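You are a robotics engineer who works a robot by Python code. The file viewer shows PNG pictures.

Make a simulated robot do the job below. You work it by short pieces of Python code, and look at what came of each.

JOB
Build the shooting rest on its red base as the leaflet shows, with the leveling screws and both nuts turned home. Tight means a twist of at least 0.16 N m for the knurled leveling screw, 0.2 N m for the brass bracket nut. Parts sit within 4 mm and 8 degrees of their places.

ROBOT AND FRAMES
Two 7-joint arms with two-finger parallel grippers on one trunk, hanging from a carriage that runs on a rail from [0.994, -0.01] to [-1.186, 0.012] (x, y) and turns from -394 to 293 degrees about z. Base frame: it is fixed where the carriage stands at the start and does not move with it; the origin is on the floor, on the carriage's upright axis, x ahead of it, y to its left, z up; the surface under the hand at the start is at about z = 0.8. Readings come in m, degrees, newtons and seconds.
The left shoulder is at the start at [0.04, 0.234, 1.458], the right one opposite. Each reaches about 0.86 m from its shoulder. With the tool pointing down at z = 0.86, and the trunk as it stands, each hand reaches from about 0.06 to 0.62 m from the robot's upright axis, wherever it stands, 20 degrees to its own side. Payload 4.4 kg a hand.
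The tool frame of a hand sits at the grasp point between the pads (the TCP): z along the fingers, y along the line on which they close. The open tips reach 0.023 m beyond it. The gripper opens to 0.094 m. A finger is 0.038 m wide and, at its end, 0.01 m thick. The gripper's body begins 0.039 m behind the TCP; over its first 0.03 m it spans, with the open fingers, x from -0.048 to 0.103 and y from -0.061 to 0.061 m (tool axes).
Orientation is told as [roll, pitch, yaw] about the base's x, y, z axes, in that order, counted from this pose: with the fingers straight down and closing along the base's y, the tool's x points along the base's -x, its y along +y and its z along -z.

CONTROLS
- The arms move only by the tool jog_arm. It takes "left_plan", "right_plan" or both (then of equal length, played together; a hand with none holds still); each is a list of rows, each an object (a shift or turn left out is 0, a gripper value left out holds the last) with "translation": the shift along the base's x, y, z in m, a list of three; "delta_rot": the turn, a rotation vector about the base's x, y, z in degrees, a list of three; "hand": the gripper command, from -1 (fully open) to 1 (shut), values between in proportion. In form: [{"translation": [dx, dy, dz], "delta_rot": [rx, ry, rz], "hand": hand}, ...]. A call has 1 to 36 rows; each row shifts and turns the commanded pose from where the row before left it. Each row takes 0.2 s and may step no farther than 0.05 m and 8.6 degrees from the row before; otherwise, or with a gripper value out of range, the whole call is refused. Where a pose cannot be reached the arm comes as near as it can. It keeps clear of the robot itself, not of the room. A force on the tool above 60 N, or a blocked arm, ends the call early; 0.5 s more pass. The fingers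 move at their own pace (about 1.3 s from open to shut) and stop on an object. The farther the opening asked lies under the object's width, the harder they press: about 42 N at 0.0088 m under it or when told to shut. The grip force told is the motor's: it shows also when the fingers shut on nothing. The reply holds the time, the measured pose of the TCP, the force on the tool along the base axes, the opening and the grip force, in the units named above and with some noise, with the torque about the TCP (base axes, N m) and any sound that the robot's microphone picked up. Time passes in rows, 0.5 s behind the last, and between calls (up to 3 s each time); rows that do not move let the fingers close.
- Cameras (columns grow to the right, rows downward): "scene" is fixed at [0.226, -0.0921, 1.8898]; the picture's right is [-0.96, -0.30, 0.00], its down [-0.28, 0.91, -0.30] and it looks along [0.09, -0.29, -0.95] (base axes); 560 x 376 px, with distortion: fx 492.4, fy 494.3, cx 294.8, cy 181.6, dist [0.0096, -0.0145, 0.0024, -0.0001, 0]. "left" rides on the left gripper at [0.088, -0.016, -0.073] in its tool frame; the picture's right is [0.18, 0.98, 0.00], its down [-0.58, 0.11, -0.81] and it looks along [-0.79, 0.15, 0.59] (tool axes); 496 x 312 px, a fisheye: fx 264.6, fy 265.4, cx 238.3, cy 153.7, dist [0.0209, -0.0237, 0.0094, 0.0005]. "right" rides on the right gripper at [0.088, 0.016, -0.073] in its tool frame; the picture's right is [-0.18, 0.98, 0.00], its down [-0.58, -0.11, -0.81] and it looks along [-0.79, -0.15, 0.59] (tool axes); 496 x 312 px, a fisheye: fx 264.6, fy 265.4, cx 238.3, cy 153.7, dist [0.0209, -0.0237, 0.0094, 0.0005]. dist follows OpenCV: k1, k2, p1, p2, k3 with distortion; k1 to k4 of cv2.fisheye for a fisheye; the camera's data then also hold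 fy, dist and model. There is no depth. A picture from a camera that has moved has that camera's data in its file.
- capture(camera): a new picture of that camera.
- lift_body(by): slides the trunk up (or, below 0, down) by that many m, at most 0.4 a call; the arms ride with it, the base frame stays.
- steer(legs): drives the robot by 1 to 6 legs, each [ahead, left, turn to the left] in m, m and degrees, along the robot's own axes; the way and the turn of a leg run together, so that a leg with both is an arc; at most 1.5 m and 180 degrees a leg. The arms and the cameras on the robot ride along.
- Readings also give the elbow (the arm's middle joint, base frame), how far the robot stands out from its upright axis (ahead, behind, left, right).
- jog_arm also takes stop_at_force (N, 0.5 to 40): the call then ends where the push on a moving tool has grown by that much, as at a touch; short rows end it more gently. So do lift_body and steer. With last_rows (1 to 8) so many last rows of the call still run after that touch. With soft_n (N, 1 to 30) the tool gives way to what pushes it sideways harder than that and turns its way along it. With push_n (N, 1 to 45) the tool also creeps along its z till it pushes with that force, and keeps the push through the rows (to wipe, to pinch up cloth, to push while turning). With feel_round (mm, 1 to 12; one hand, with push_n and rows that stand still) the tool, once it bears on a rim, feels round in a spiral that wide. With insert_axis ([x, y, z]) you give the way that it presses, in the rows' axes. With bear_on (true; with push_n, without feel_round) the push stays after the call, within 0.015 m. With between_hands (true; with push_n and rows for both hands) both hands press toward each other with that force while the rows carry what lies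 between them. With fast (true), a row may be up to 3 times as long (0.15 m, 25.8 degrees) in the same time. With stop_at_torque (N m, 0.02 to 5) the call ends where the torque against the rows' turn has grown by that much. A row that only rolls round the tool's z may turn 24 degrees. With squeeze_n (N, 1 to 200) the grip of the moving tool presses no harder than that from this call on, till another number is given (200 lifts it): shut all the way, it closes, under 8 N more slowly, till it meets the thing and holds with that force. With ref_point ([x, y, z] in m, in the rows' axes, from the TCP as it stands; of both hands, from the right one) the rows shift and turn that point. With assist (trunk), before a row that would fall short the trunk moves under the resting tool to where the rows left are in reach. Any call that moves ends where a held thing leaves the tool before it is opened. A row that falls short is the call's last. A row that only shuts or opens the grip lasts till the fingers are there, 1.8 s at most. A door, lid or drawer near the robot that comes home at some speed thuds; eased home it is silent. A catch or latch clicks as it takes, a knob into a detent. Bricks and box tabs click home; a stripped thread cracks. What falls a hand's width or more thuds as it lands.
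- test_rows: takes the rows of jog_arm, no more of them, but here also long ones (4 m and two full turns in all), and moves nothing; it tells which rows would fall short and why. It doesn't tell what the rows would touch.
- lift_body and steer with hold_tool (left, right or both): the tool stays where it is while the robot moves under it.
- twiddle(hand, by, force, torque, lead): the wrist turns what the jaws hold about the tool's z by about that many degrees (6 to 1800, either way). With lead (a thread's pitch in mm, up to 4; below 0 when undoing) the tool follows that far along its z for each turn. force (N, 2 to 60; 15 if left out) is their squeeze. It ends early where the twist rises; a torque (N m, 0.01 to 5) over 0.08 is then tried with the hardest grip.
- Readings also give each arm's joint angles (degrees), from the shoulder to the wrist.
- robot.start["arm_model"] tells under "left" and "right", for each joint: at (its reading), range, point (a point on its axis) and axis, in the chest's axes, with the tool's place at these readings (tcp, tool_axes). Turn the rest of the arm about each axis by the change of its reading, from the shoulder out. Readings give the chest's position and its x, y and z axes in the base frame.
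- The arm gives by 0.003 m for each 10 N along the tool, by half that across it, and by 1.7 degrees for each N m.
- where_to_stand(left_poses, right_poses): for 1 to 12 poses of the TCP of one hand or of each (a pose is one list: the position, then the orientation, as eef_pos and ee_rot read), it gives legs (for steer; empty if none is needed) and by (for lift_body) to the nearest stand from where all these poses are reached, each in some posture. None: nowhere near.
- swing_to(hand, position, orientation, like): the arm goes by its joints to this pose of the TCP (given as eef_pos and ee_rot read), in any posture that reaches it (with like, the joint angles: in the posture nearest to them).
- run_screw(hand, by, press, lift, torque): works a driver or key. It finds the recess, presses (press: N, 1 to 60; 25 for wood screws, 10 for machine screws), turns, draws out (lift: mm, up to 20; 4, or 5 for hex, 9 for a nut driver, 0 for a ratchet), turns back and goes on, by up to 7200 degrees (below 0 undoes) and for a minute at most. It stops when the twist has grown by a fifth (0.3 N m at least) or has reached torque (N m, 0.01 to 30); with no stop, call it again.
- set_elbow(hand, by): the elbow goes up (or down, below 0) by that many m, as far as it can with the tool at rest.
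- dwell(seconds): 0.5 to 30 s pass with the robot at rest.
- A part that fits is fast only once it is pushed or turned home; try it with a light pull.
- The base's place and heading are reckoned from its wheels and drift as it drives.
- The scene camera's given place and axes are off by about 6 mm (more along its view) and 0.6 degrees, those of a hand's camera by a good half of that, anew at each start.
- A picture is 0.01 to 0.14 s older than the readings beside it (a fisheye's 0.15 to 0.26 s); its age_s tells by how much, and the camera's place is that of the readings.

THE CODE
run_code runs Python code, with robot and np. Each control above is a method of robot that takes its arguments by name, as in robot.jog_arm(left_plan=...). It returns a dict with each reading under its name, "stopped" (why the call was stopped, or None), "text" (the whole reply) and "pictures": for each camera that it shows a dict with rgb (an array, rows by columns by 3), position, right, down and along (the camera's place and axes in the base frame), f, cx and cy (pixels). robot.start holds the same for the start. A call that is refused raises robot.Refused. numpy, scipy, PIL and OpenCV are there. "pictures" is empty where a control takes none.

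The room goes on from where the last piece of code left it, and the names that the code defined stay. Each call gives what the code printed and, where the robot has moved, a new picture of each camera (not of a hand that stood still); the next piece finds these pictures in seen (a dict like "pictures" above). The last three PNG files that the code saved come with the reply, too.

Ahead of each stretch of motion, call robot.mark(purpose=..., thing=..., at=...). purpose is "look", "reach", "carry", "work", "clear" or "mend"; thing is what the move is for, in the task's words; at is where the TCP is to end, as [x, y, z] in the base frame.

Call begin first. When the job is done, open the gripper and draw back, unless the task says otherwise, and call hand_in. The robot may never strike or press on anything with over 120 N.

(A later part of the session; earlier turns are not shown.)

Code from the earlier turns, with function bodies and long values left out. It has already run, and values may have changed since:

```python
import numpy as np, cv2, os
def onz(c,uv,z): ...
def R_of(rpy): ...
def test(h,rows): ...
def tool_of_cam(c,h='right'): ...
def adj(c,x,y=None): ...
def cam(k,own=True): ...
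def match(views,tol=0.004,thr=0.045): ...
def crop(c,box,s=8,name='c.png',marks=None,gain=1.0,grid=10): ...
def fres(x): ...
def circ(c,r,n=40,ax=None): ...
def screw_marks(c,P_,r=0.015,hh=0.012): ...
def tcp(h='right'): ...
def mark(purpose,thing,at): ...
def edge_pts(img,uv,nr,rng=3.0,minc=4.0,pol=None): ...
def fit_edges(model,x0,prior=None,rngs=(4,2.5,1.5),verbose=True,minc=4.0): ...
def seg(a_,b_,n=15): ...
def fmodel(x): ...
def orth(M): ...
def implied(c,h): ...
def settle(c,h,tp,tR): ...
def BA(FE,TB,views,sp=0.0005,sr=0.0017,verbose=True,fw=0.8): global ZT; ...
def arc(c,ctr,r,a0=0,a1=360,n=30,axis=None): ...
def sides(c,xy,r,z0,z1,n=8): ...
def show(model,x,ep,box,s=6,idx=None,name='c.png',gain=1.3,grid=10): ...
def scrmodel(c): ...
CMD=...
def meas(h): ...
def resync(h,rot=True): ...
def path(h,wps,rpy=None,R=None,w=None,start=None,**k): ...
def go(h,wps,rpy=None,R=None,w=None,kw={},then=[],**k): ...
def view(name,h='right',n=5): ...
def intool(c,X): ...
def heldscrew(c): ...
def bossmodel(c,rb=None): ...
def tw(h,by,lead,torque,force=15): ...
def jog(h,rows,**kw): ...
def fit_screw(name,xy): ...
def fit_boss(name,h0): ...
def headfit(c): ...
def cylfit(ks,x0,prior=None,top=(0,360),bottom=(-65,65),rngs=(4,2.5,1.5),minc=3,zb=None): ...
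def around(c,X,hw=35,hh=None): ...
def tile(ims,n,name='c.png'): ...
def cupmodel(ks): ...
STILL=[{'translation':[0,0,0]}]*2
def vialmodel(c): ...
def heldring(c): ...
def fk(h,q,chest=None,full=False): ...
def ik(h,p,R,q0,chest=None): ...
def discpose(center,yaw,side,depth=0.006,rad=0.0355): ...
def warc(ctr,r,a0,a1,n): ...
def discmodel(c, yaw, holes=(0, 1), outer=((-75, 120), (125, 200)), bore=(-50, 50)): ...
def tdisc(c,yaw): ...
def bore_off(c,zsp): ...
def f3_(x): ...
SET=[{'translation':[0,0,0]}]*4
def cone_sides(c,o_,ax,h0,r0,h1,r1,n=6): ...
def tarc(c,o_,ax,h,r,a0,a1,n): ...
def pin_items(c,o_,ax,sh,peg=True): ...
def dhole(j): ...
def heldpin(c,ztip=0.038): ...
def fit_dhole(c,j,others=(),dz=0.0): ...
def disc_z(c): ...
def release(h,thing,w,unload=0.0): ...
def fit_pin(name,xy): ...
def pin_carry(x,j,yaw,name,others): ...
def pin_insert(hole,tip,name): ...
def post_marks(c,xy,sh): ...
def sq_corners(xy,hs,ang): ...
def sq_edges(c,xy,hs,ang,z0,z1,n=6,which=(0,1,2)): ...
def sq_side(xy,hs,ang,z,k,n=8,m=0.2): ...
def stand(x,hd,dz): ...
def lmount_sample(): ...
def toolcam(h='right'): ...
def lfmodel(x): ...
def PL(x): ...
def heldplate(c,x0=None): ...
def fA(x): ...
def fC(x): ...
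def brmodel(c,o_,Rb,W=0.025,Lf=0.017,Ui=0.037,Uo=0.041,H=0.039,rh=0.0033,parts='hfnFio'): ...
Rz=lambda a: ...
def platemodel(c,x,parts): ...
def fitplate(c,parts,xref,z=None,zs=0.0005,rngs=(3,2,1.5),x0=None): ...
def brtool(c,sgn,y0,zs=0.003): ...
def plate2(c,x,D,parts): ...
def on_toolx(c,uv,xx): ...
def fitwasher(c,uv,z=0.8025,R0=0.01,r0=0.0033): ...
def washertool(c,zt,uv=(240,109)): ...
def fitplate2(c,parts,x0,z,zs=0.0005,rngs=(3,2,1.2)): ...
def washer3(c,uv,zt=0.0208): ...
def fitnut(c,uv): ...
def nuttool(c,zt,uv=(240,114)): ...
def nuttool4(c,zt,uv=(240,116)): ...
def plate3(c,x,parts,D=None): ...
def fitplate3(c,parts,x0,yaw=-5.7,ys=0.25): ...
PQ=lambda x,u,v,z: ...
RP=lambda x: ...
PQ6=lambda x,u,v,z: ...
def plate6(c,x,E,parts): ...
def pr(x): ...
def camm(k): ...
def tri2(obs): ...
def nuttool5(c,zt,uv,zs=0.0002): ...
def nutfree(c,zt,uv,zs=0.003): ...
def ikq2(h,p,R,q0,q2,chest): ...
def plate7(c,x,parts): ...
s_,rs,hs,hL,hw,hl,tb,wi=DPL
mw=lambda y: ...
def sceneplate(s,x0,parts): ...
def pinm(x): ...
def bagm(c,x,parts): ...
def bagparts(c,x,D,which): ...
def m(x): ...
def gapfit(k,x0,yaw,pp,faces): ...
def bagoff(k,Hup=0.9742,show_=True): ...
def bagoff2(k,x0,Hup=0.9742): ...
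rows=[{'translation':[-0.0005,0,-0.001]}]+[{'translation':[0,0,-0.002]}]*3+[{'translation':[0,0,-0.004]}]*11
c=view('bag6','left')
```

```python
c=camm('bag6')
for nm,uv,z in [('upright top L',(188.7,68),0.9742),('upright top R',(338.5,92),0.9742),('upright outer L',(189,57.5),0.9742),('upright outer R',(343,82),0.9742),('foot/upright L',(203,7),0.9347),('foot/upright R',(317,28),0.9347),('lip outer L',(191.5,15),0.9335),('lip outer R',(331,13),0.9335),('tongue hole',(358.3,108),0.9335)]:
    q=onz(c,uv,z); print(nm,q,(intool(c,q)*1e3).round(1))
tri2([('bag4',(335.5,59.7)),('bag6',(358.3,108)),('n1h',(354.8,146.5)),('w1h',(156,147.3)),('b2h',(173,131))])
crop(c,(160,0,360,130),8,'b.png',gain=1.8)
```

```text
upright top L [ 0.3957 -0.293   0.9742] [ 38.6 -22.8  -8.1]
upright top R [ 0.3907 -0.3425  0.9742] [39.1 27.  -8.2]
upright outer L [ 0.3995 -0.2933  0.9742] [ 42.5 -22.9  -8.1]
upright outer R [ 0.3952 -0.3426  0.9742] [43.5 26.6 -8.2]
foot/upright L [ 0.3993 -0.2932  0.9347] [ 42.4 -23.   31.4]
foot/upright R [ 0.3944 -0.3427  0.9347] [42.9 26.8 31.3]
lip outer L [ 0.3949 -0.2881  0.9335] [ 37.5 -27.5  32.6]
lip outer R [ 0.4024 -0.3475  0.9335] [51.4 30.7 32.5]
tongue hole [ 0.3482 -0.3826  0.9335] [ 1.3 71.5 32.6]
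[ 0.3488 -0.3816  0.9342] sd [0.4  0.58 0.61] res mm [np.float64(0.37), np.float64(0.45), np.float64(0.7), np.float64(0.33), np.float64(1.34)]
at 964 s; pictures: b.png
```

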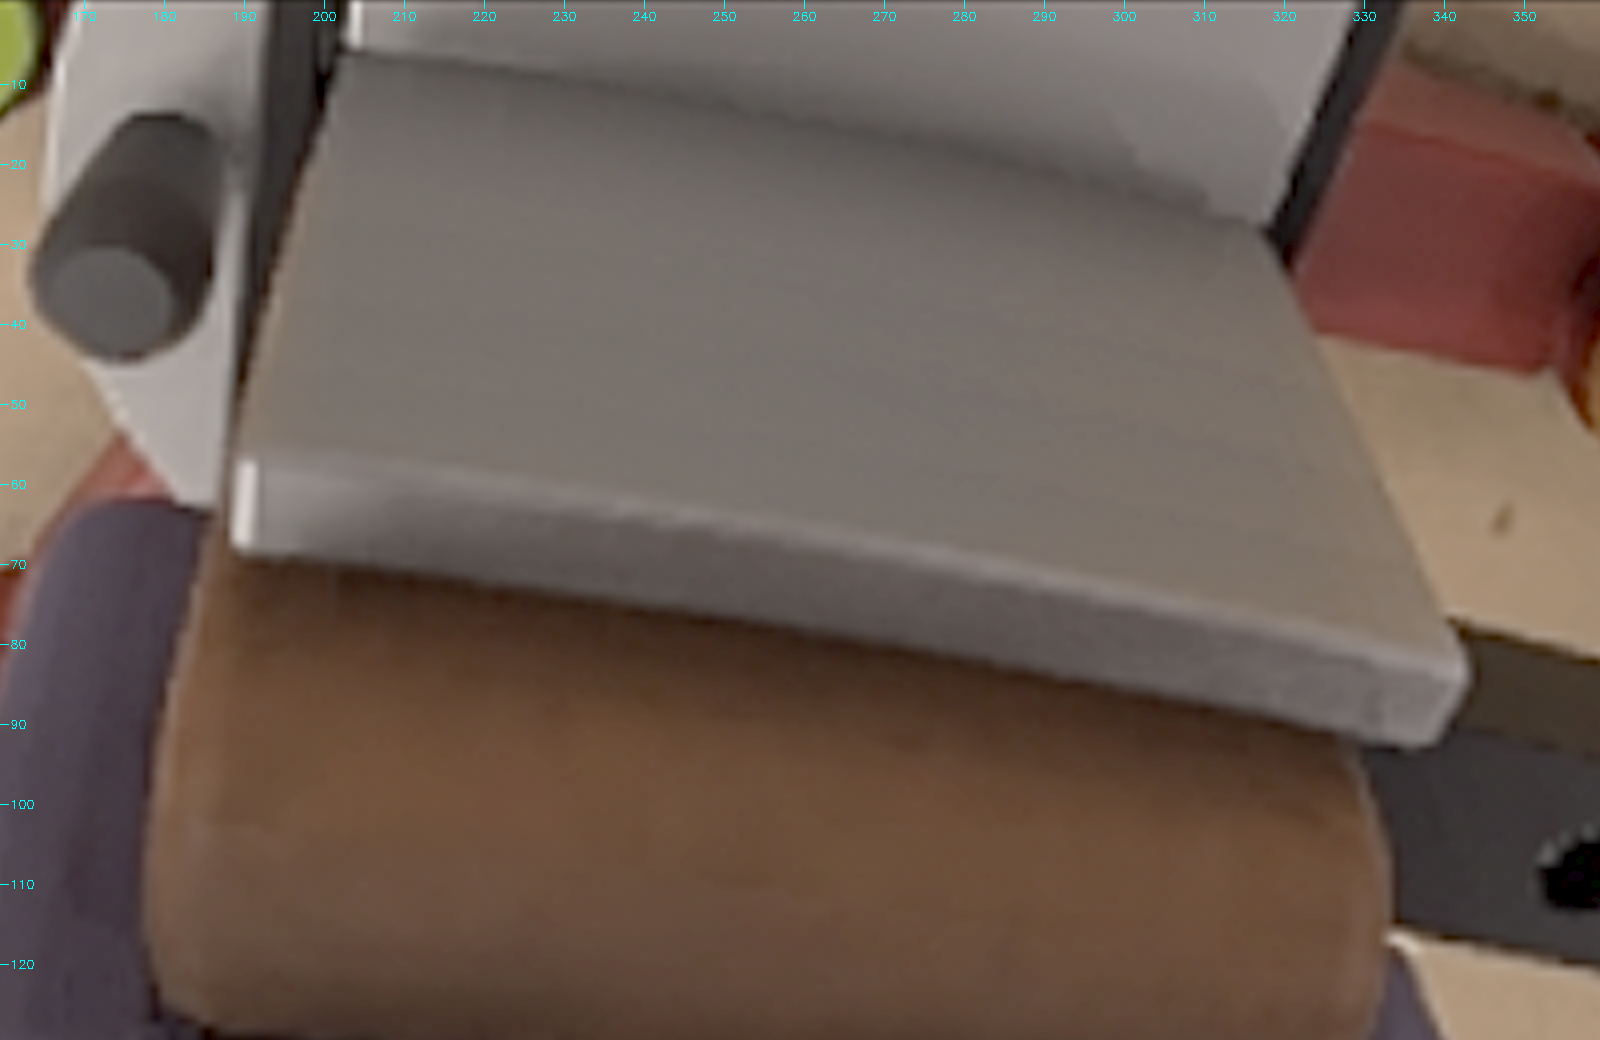

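```python
mark('work','brown bag',CMD['left'][0])
r=jog('left',[{'translation':[-0.0010,-0.0011,0]}]+[{'translation':[0,0,-0.001]}]*6,stop_at_force=12)
c=view('bag7','left'); c=camm('bag7')
crop(c,(160,0,400,130),6,'b.png',gain=1.8)
```

```text
t 965.6 stop: stopped in row 7 (left hand): the force on the tool changed by as much as was asked; the commanded pose now lies on the row's line, as far along as the tool got | left pos [0.3543, -0.3118, 0.9653] rot [-0.1, -0.1, 173.7] F [0.0, 0.6, -1.9] M [0.02, 0.03, 0.02] w 0.0488 g 25.9 q [47.1, 15.0, -96.8, 102.4, 45.5, -83.3, -19.6]
   >> left joints allow a turn about the tool's z of: [180.0, -250.0]
   meas [ 0.3547 -0.3115  0.9648] [ -0.1   -0.11 173.77] meas-cmd mm [-0.7  1.   0. ] chest z 1.4412
at 966 s; pictures: scene, b.png
```

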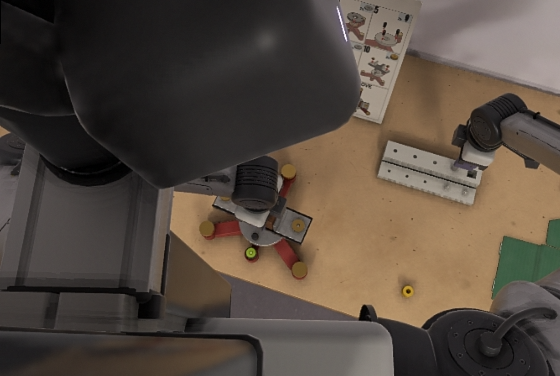

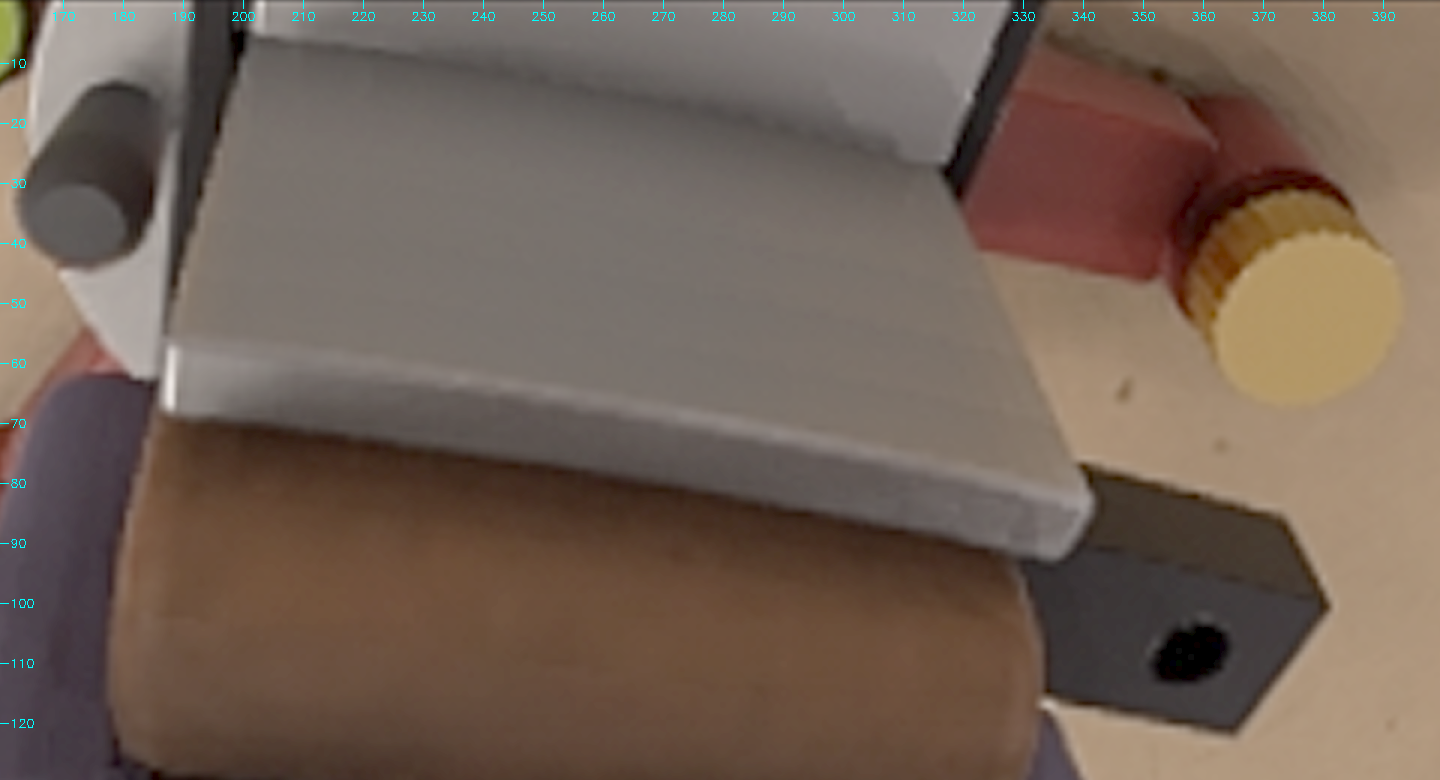

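```python
release('left','brown bag',0.066)
p=CMD['left'][0].copy(); wp=[0.57,-0.32,1.10]
mark('clear','brown bag',wp)
rows=path('left',[[p[0],p[1],1.05],wp],w=0.09,w_at=0.3,blend=0.03)
r=test('left',rows)
if 'every row' in r['text']:
    jog('left',rows+STILL)
    c=view('fin0','left'); s=view('sc_b','scene'); 
    crop(c,(130,50,370,200),7,'b.png',gain=1.5)
    psb=[((-0.09,hw,-0.004),(-0.05,hw,-0.004),10),((0.045,hw,-0.004),(0.09,hw,-0.004),12),((-0.09,-hw,hl),(-0.05,-hw,hl),10),((0.055,-hw,hl),(0.09,-hw,hl),8),((-hL,-0.025,0.002),(-hL,0.025,0.002),10),((hL,-0.025,0.002),(hL,0.025,0.002),10)]
    x,m,ep=sceneplate(s,[0.3556,-0.312,np.radians(-6)/10],psb)
    show(m,x,ep,(190,150,330,290),7,name='a.png',gain=1.3)
```

```text
t 966.1 stop: None | left pos [0.3542, -0.3119, 0.9654] rot [-0.1, -0.1, 173.7] F [-0.4, 0.0, -0.5] M [0.01, 0.0, -0.01] w 0.0658 g 0.0 q [47.1, 15.0, -96.8, 102.3, 45.4, -83.3, -19.6]
   >> left joints allow a turn about the tool's z of: [180.0, -250.0]
   meas [ 0.3547 -0.3115  0.9649] [ -0.09  -0.1  173.77] meas-cmd mm [-0.7  1.   0.1] chest z 1.4414
11 rows: every row is in reach
t 968.8 stop: None | left pos [0.569, -0.3208, 1.0985] rot [0.0, -0.2, 173.7] F [0.4, 0.4, -0.7] M [-0.01, 0.03, 0.0] w 0.0901 g 0.0 q [58.7, 47.7, -85.6, 123.1, 62.3, -85.5, -36.7]
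   >> left joints allow a turn about the tool's z of: [140.0, -230.0]
   meas [ 0.5693 -0.3205  1.099 ] [ -0.03  -0.18 173.74] meas-cmd mm [-0.7 -0.5 -1. ] chest z 1.4413
fit [ 0.3556 -0.3126 -0.0108] sd [0.27 0.13 0.18] n [10, 12, 10, 8, 10, 10] med px 0.17718369187417957
[ 0.3556 -0.3126] -6.2135926071766
at 969 s; pictures: scene, left, b.png, a.png
```

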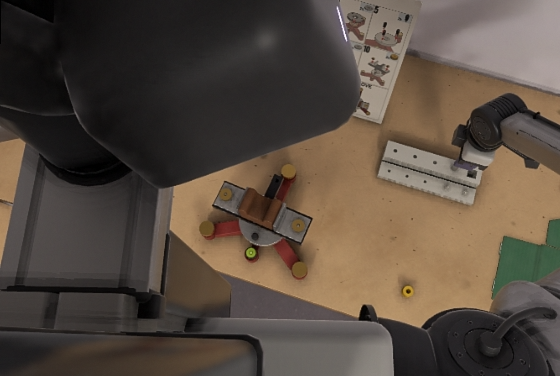

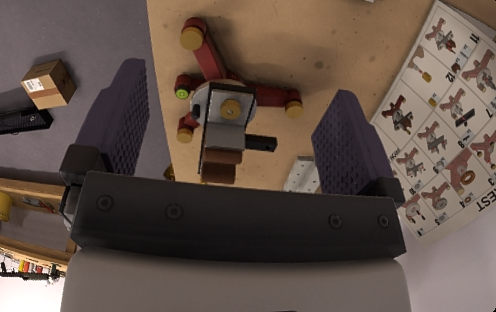

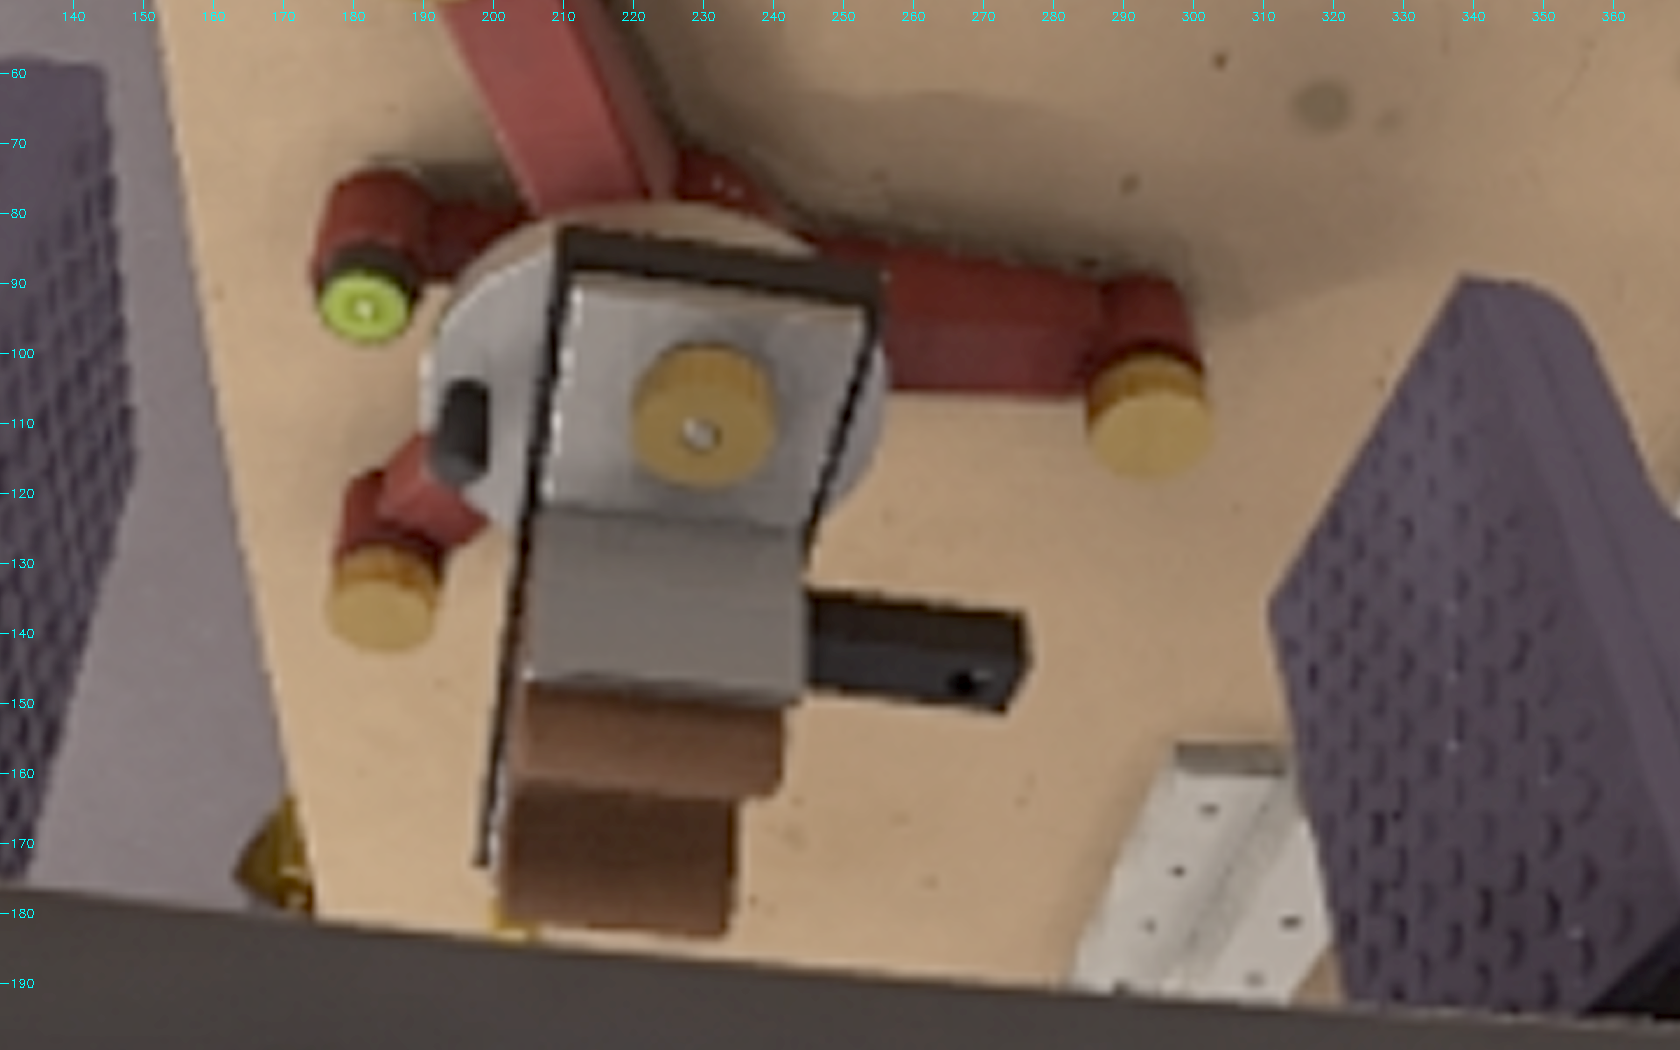

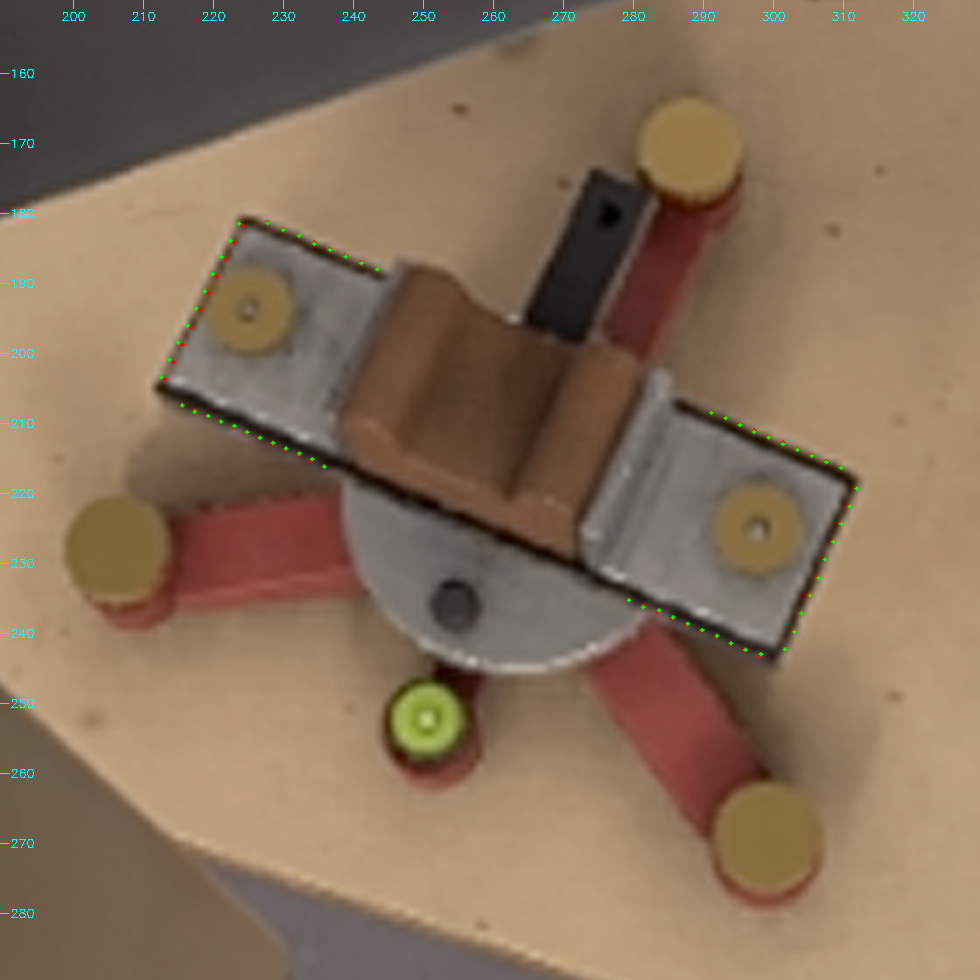

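```python
c=cam('p1a'); dz=c['tp'][2]-c['meas'][0][2]; img=c['rgb']
def m(x):
    xy=x[:2]; r1,r2,z0,z1,z2=x[2:7]
    return [(img,c,*arc(c,[*xy,z0+dz],r1,-70,70,10)),(img,c,*arc(c,[*xy,z1+dz],r1,-120,120,18)),(img,c,*sides(c,xy,r2,z1+dz+0.008,z2+dz-0.004,8)),(img,c,*arc(c,[*xy,z2+dz],r2-0.0007,0,360,16)),(img,c,*sides(c,xy,r1,z0+dz+0.004,z1+dz-0.003,8))]
x,ep=fit_edges(m,[-0.009,-0.5612,0.007,0.0045,0.830,0.865,0.891],lambda x:[(x[4]-0.830)/0.001,(x[5]-0.8655)/0.001,(x[6]-0.891)/0.001],rngs=(3,2,1.2),minc=2.5); XP=x
show(m,x,ep,(205,15,275,100),10,name='b.png',gain=1.2)
g=[x[0],x[1],0.871]
mark('reach','stop pin',g)
go('right',[[g[0],g[1],0.91],g],w=0.028,step=0.02,blend=0.01,then=SET)
c=view('p1b','right')
crop(c,(180,50,310,190),7,'a.png',gain=1.4)
```

```text
fit [-0.0089 -0.5611  0.007   0.0045  0.8308  0.8652  0.8903] sd [0.64 0.12 0.08 0.06 1.23 0.97 0.81] n [10, 18, 16, 16, 16] med px 0.1623970466809388
t 970.9 stop: None | right pos [-0.0103, -0.5605, 0.8702] rot [0.0, 0.1, 0.0] F [0.0, 0.8, 1.1] M [0.01, -0.02, -0.01] w 0.0282 g 0.1 q [47.4, 50.7, -93.8, 67.7, 75.4, -46.4, -50.0]
   >> right joints allow a turn about the tool's z of: [230.0, -120.0]
   meas [-0.0098 -0.5604  0.8698] [0.08 0.17 0.07] meas-cmd mm [-1.   0.7 -1.2] chest z 1.4413
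at 971 s; pictures: scene, right, b.png, a.png
```

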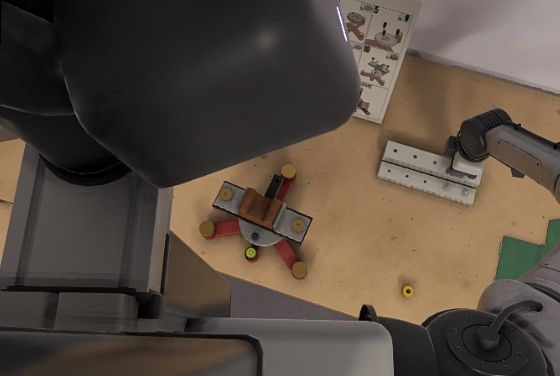

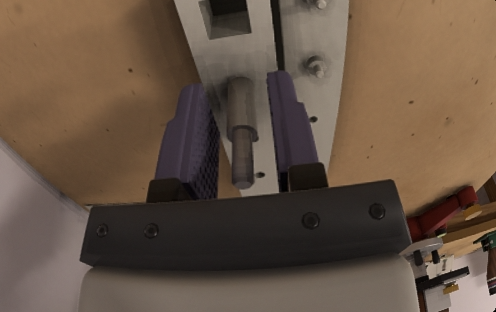

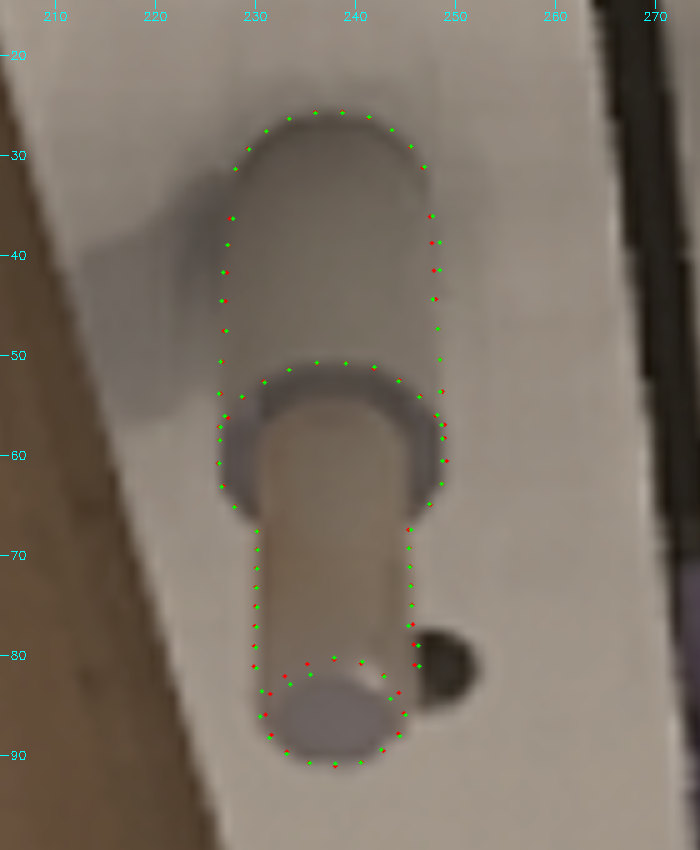

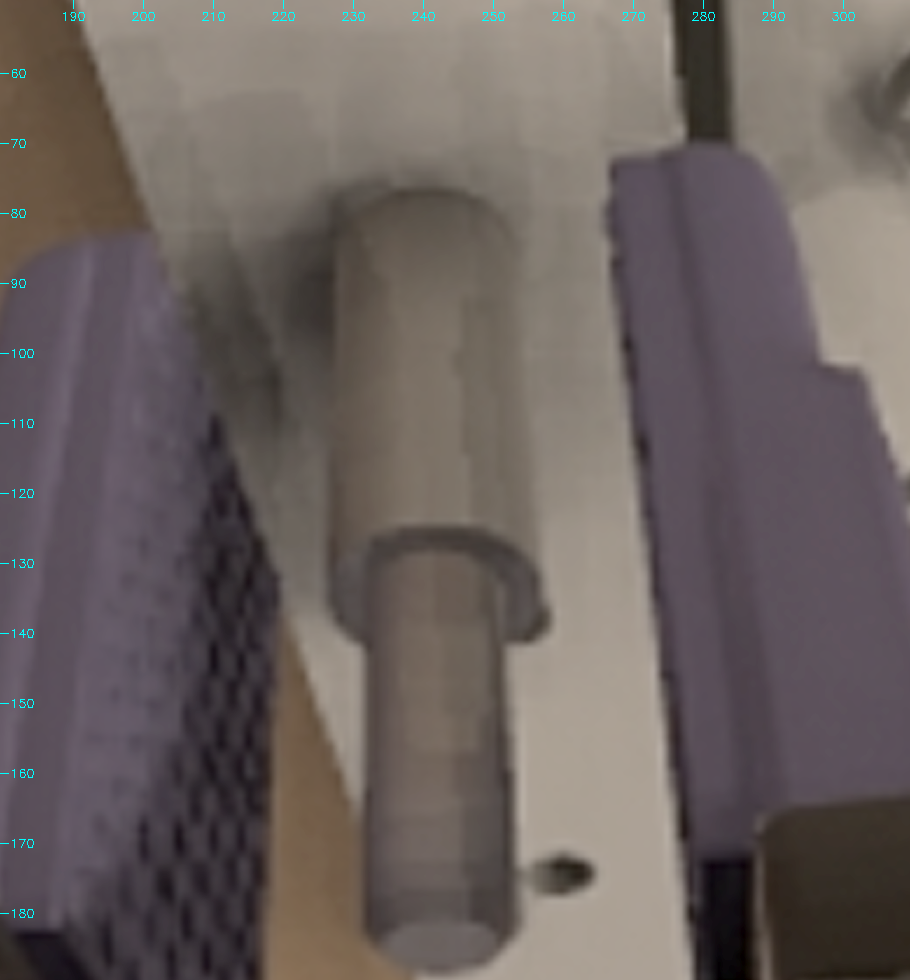

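```python
def pinparts(c,o_,ax,G,which):
    """o_: centre of the body's lower face"""
    r1,r2,L1,L2=G; img=c['rgb']; ax=np.array(ax)/np.linalg.norm(ax); out=[]
    def tsides(r,h0,h1,n):
        d=np.array(c['position'])-o_; dp=d-(d@ax)*ax; al=np.degrees(np.arccos(r/np.linalg.norm(dp))); o=[]
        for s in (al,-al):
            a=tarc(c,o_,ax,h0,r,s,s+1,1)[0][0]; o.append(seg(a,a+ax*(h1-h0),n))
        return np.vstack([q[0] for q in o]),np.vstack([q[1] for q in o])
    if 'b' in which: out.append((img,c,*tarc(c,o_,ax,0,r1,-60,60,10)))
    if 's' in which: out.append((img,c,*tarc(c,o_,ax,L1,r1,-70,70,12)))
    if 'S' in which: out.append((img,c,*tsides(r1,0.003,0.012,6)))
    if 't' in which: out.append((img,c,*tsides(r2,L1+0.008,L1+L2-0.004,8)))
    if 'T' in which: out.append((img,c,*tarc(c,o_,ax,L1+L2,r2-0.0007,125,235,8)))
    return out
ca,cb_=camm('p1a'),camm('p1b')
m=lambda x:pinparts(ca,x[:3]+x[7:10],[0,0,1],x[3:7],'bsStT')+pinparts(cb_,x[:3],[0,0,1],x[3:7],'bsStT')
x,ep=fit_edges(m,[-0.0096,-0.5600,0.8305,0.007,0.0045,0.035,0.025,0,0,0],lambda x:np.r_[x[7:10]/0.0005,(x[3]-0.007)/0.0001],rngs=(3,2,1.2),minc=2); GP=x[3:7]; print('in tool',intool(cb_,x[:3]))
jog('right',[{'hand':1.0}]+SET,squeeze_n=40)
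c=view('p1g','right')
def pintool(c,x0,which='bsStT',zs=0.0003,extra=None):
    def m(x):
        o_=c['tp']+c['tR']@np.array(x[:3]); ax=c['tR']@np.array([x[3]*10,x[4]*10,-1.0]); return pinparts(c,o_,ax,GP,which)
    x,ep=fit_edges(m,x0,lambda x:[(x[2]-x0[2])/zs],rngs=(2.5,1.5,1.0),minc=2); print('tilt',np.degrees(x[3:5]*10)); return x,m,ep
PT,m,ep=pintool(c,np.r_[intool(cb_,x[:3]),0,0])
show(m,PT,ep,(200,60,290,195),7,name='b.png',gain=1.4)
```

```text
fit [-0.0119 -0.5597  0.8338  0.0069  0.0044  0.0337  0.0248  0.0009  0.0002 -0.0001] sd [1.09 0.18 1.35 0.1  0.06 0.42 0.33 0.31 0.07 0.56] n [10, 12, 12, 16, 8, 10, 12, 12, 16, 8] med px 0.11424407161778694
in tool [0.0019 0.0007 0.0361]
t 972.7 stop: None | right pos [-0.0102, -0.5605, 0.8702] rot [0.0, 0.1, 0.0] F [0.3, 0.2, 0.3] M [0.0, 0.0, 0.04] w 0.0128 g 41.9 q [47.4, 50.7, -93.8, 67.7, 75.4, -46.4, -50.0]
   >> right joints allow a turn about the tool's z of: [230.0, -120.0]
   meas [-0.0098 -0.5604  0.8698] [0.08 0.17 0.07] meas-cmd mm [-0.9  0.7 -1.2] chest z 1.4413
fit [ 0.002   0.0002  0.036   0.0006 -0.0003] sd [0.16 0.09 0.21 0.45 0.21] n [10, 11, 6, 16, 8] med px 0.11542910749353197
tilt [ 0.3222 -0.1677]
at 973 s; pictures: scene, right, b.png
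```

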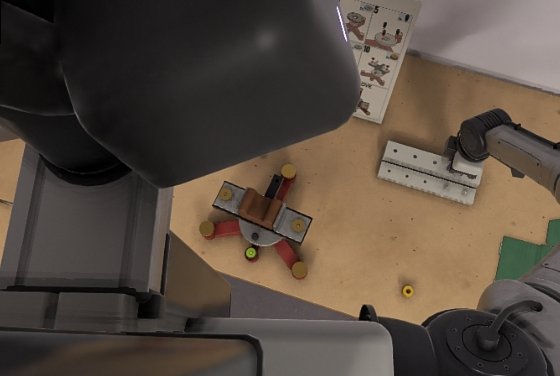

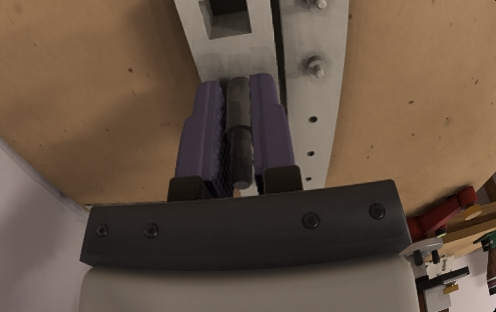

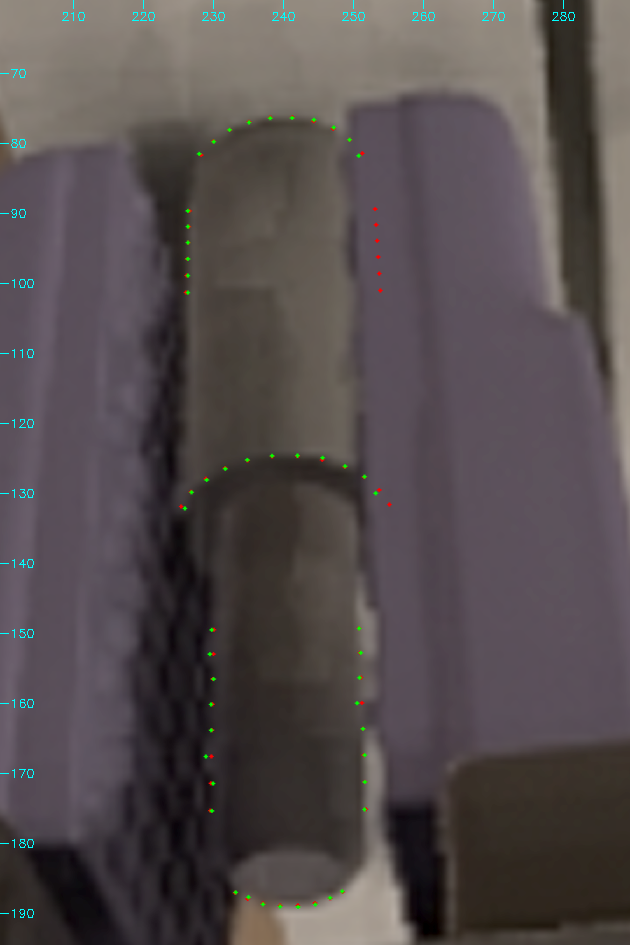

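```python
TH=np.array([0.3484,-0.3822]); p=CMD['right'][0].copy()
Rt=R_of([0,0,-96]); tgt=TH-(Rt@np.array([0.001,0,0]))[:2]
mark('carry','stop pin',[*tgt,0.971])
rows=path('right',[[p[0],p[1],0.96],[0.24,-0.44,1.04],[*tgt,1.035],[*tgt,1.005]],R=Rt,blend=0.04,step=0.03,rot_span=(0.2,0.85))
r=test('right',rows)
if 'every row' in r['text']:
    jog('right',rows+SET)
    c=view('p1h','right'); l=view('p1hL','left')
    tile([crop(c,(195,0,290,130),8,None,gain=1.8),crop(l,(235,125,310,200),12,None,gain=1.6)],2,'b.png')
```

```text
24 rows: every row is in reach
t 978.4 stop: None | right pos [0.3482, -0.3825, 1.0048] rot [0.2, 0.1, -96.0] F [0.4, 1.0, -1.2] M [0.01, 0.03, 0.01] w 0.0128 g 42.2 q [46.3, 24.5, -83.9, 105.0, 48.7, -87.8, 101.2]
   >> right joints allow a turn about the tool's z of: [130.0, -300.0]
   meas [ 0.3486 -0.3832  1.0039] [  0.17   0.09 -95.89] meas-cmd mm [ 0.3  0.  -1.1] chest z 1.4406
at 978 s; pictures: scene, right, b.png
```

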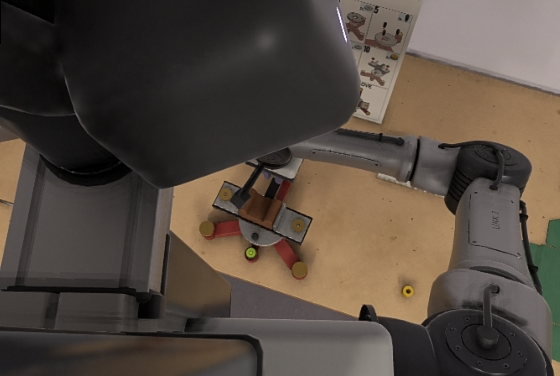

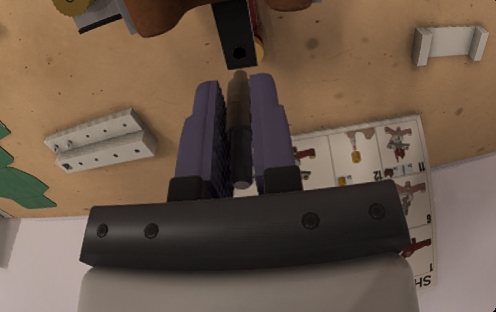

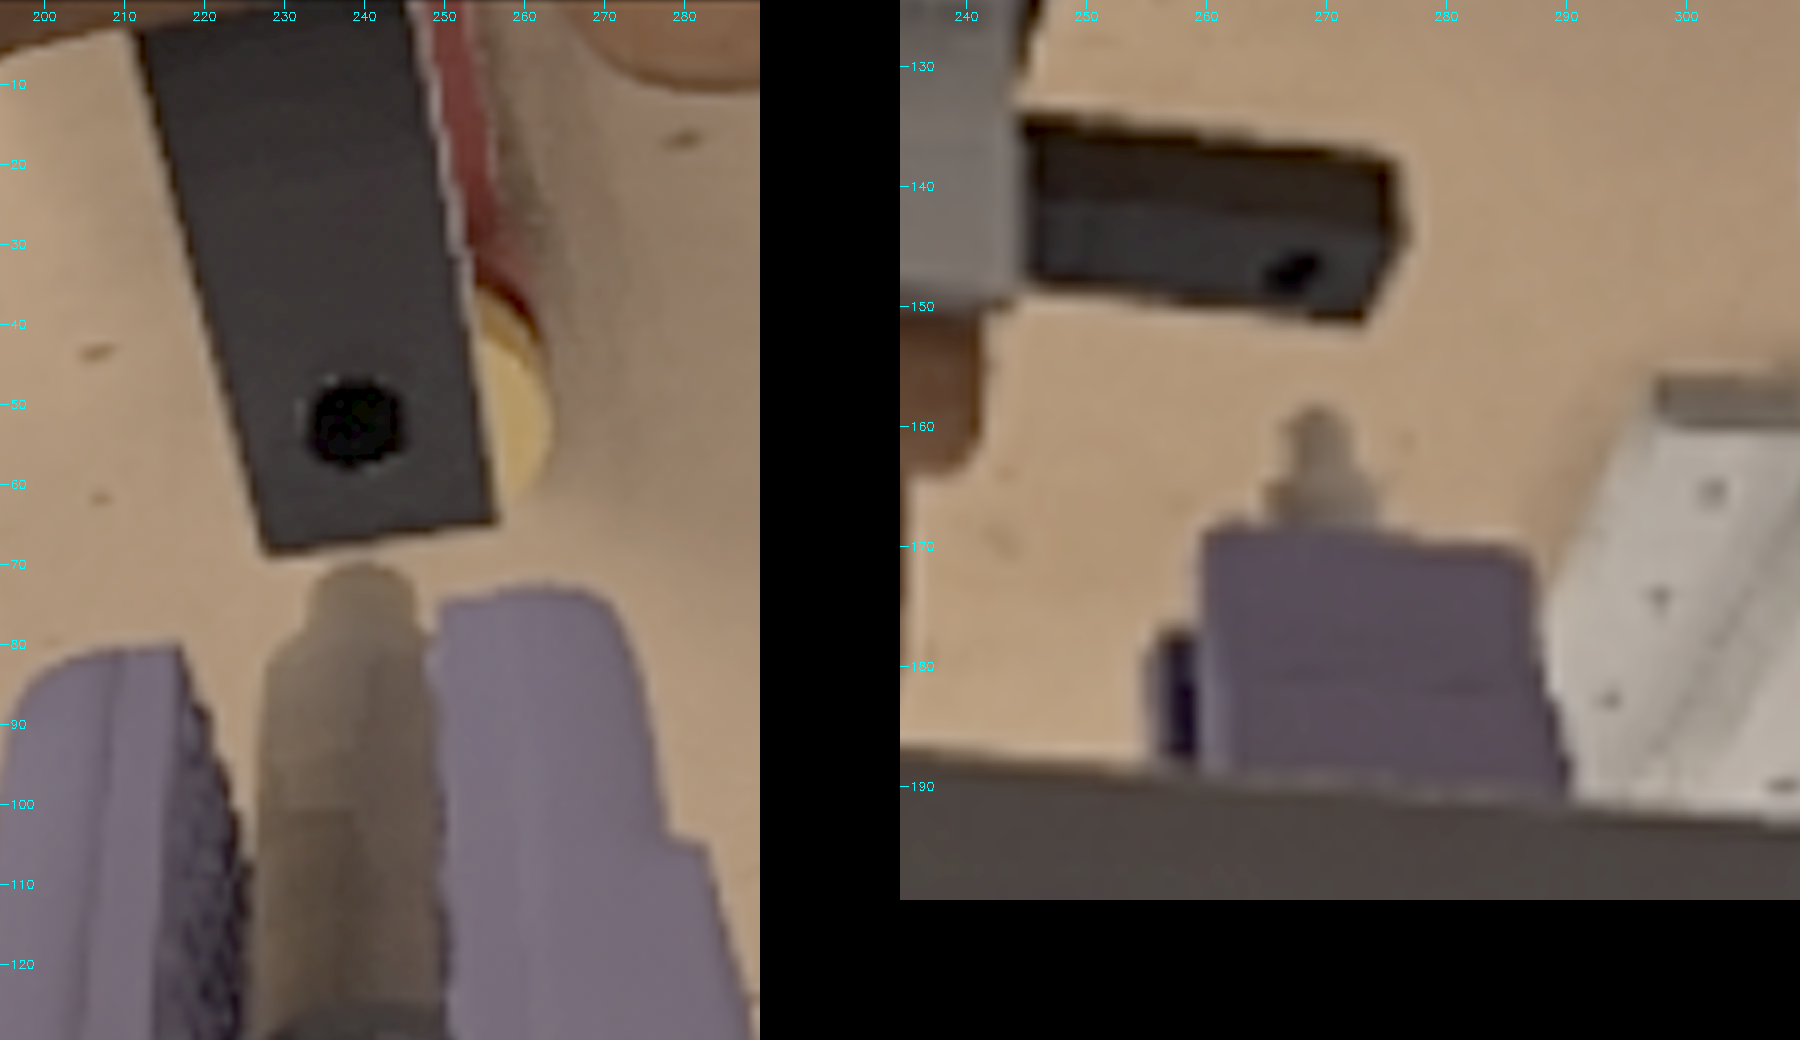

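```python
def shifted(c,d):
    c=dict(c); c['position']=np.array(c['position'])+d; return c
def pinhole(kr,kl,x0,hole=True):
    cr,cl=camm(kr),camm(kl); Rp=Rz(np.radians(-6.2))
    def m(x):
        H=x[:3]; O=x[3:6]; Lp,rp,rh,ve=x[6:10]; c2=shifted(cl,x[10:13]); out=[]
        Q=lambda u,v:H+Rp@np.array([u,v,0])
        for c in (cr,c2):
            img=c['rgb']
            out+=[(img,c,*arc(c,H,rh,*((0,360) if hole else (-70,70)),16)),(img,c,*sides(c,O[:2],rp,O[2]-Lp+0.0015,O[2]-Lp+(0.0035 if c is cr else 0.006),4)),(img,c,*arc(c,O-[0,0,Lp],rp-0.0003,-50,50,6))]
        out+=[(cr['rgb'],cr,*arc(cr,O,0.007,-75,-48,4)),(cr['rgb'],cr,*sides(cr,O[:2],0.007,O[2]+0.002,O[2]+0.01,4)),(c2['rgb'],c2,*sides(c2,O[:2],0.007,O[2]+0.0,O[2]+0.0015,2))]
        for c in (cr,c2): out+=[(c['rgb'],c,*seg(Q(-0.009,-ve),Q(0.009,-ve),8)),(c['rgb'],c,*seg(Q(-0.0102,-0.008),Q(-0.0102,0.02),8))]
        out+=[(cr['rgb'],cr,*seg(Q(0.0102,-0.008),Q(0.0102,0.02),8))]
        return out
    x,ep=fit_edges(m,x0,lambda x:np.r_[(x[2]-0.934)/0.0005,x[10:13]/0.002,(x[7]-0.004)/0.0003],rngs=(2.5,1.5,1.0),minc=2.5)
    print('hole - pin mm',((x[:3]-x[3:6])*1e3).round(2),'pin in tool',intool(cr,x[3:6]))
    return x,m,ep
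cr,cl=camm('p1h'),camm('p1hL')
H0=onz(cr,(238.9,52.2),0.934); HL=onz(cl,(267.2,147),0.934); print(H0,HL)
O0=cr['tp']+cr['tR']@np.array([0.001,0.0002,0.0373])
x,m,ep=pinhole('p1h','p1hL',np.r_[H0,O0,0.011,0.004,0.0043,0.0115,H0-HL]); XPH=x
tile([show(m,x,ep,(205,25,275,110),10,idx=[0,1,2,6,7,9,10,13],name=None,gain=1.8),show(m,x,ep,(245,130,290,175),18,idx=[3,4,5,8,11,12],name=None,gain=1.6)],2,'b.png')
```

```text
[ 0.3491 -0.3809  0.934 ] [ 0.3506 -0.3789  0.934 ]
fit [ 0.3483 -0.3845  0.9287  0.3479 -0.3857  0.964   0.0123  0.0041  0.0043  0.0121  0.0051 -0.0034 -0.0002] sd [0.15 0.52 0.84 0.18 0.58 0.99 0.58 0.08 0.08 0.16 2.6  0.65 1.8 ] n [16, 8, 6, 16, 8, 6, 2, 4, 4, 8, 8, 8, 8, 8] med px 0.11402587166388106
hole - pin mm [  0.36   1.21 -35.25] pin in tool [-0.0026 -0.0005  0.0399]
at 978 s; pictures: b.png
```

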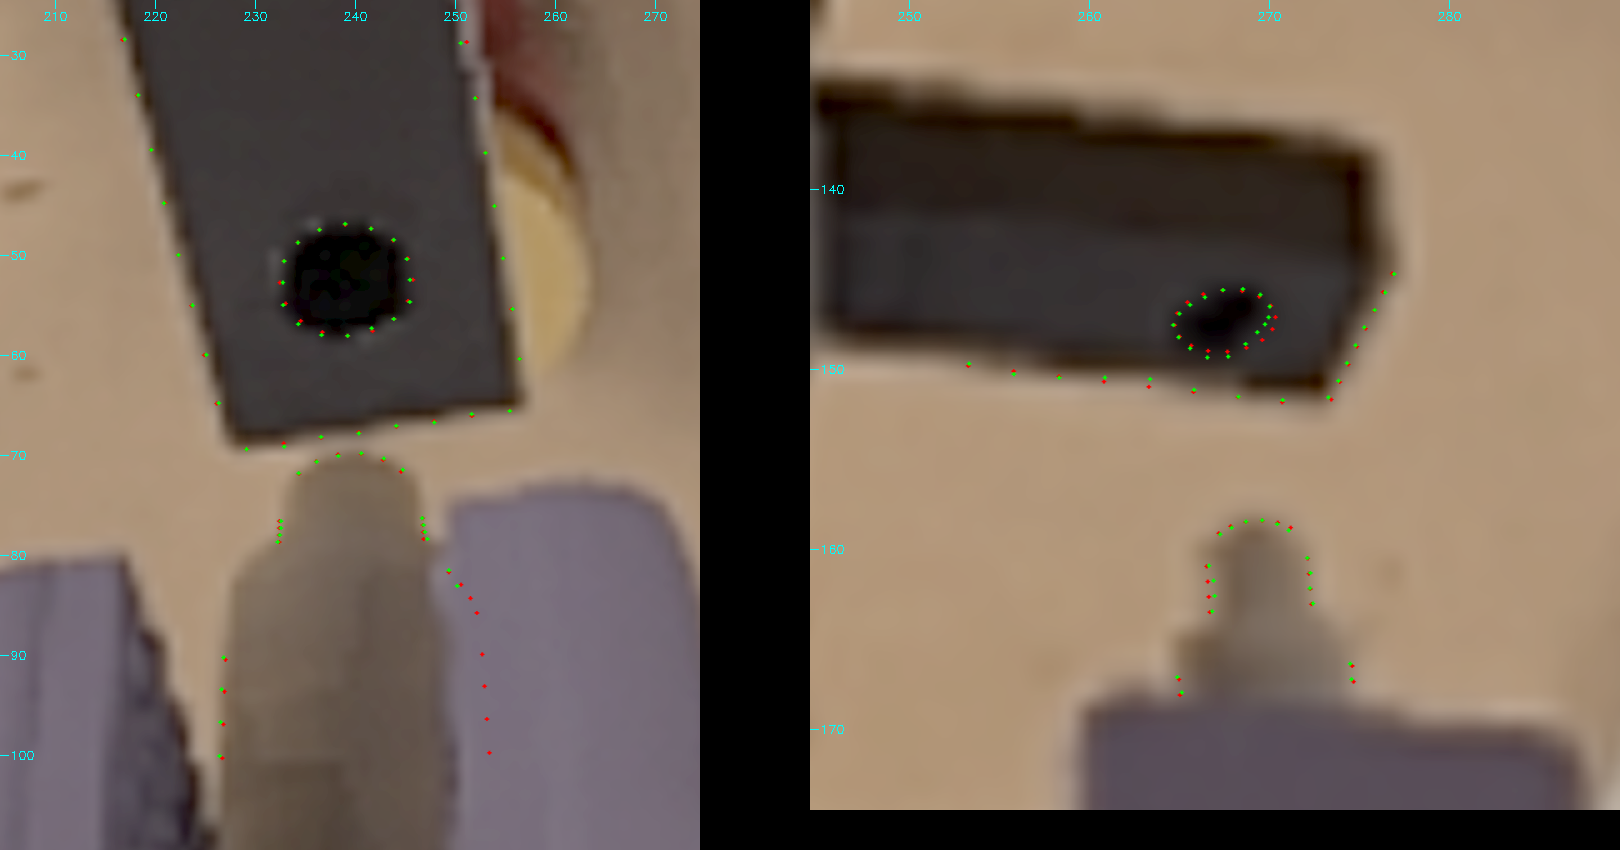

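```python
p=CMD['right'][0].copy()
go('right',[p+[0.0003,0.0012,-0.018]],step=0.008,then=SET)
c=view('p1i','right'); l=view('p1iL','left')
cr,cl=camm('p1i'),camm('p1iL')
x0=XPH.copy(); x0[3:6]=cr['tp']+cr['tR']@intool(camm('p1h'),XPH[3:6])
def pinhole2(kr,kl,x0):
    cr,cl=camm(kr),camm(kl); Rp=Rz(np.radians(-6.2)); Lp,rp,rh,ve=x0[6:10]
    def m(x):
        H=np.r_[x[:2],x0[2]]; O=x[2:5]; c2=shifted(cl,x0[10:13]+[0,x[5],x[6]]); out=[]; Q=lambda u,v:H+Rp@np.array([u,v,0])
        out+=[(cr['rgb'],cr,*arc(cr,H,rh,-70,70,10)),(cr['rgb'],cr,*sides(cr,O[:2],rp,O[2]-Lp+0.0015,O[2]-Lp+0.0035,4)),(cr['rgb'],cr,*arc(cr,O-[0,0,Lp],rp-0.0003,-50,50,6)),(cr['rgb'],cr,*seg(Q(-0.0102,-0.002),Q(-0.0102,0.02),8)),(cr['rgb'],cr,*seg(Q(0.0102,0.004),Q(0.0102,0.02),8))]
        out+=[(c2['rgb'],c2,*sides(c2,O[:2],rp,O[2]-Lp+0.003,O[2]-Lp+0.006,4)),(c2['rgb'],c2,*sides(c2,O[:2],0.007,O[2],O[2]+0.0015,2)),(c2['rgb'],c2,*seg(Q(-0.006,-ve),Q(0.009,-ve),8)),(c2['rgb'],c2,*seg(Q(-0.0102,0.01),Q(-0.0102,0.03),8))]
        return out
    x,ep=fit_edges(m,np.r_[x0[:2],x0[3:6],0,0],lambda x:np.r_[x[5:7]/0.001],rngs=(2,1.2),minc=2.5)
    print('hole - pin mm',((np.r_[x[:2],x0[2]]-x[2:5])*1e3).round(2)); return x,m,ep
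x,m,ep=pinhole2('p1i','p1iL',x0)
tile([show(m,x,ep,(205,35,275,110),10,idx=range(5),name=None,gain=1.8),show(m,x,ep,(245,128,290,170),18,idx=range(5,9),name=None,gain=1.6)],2,'b.png')
```

```text
t 980.1 stop: None | right pos [0.3493, -0.3816, 0.9876] rot [0.1, 0.1, -96.0] F [0.1, -0.2, -0.7] M [0.01, 0.01, 0.0] w 0.0128 g 41.9 q [45.0, 24.0, -84.5, 102.9, 47.3, -86.0, 100.4]
   >> right joints allow a turn about the tool's z of: [130.0, -300.0]
   meas [ 0.3493 -0.3825  0.9874] [  0.08   0.12 -95.96] meas-cmd mm [ 0.7 -0.5  0.4] chest z 1.4406
fit [ 0.3484 -0.3863  0.3485 -0.3852  0.9467 -0.0019 -0.0001] sd [0.06 0.14 0.13 0.36 0.55 0.26 0.24] n [10, 8, 6, 8, 8, 8, 4, 8, 8] med px 0.13513605345977123
hole - pin mm [ -0.07  -1.09 -18.02]
at 980 s; pictures: scene, right, b.png
```

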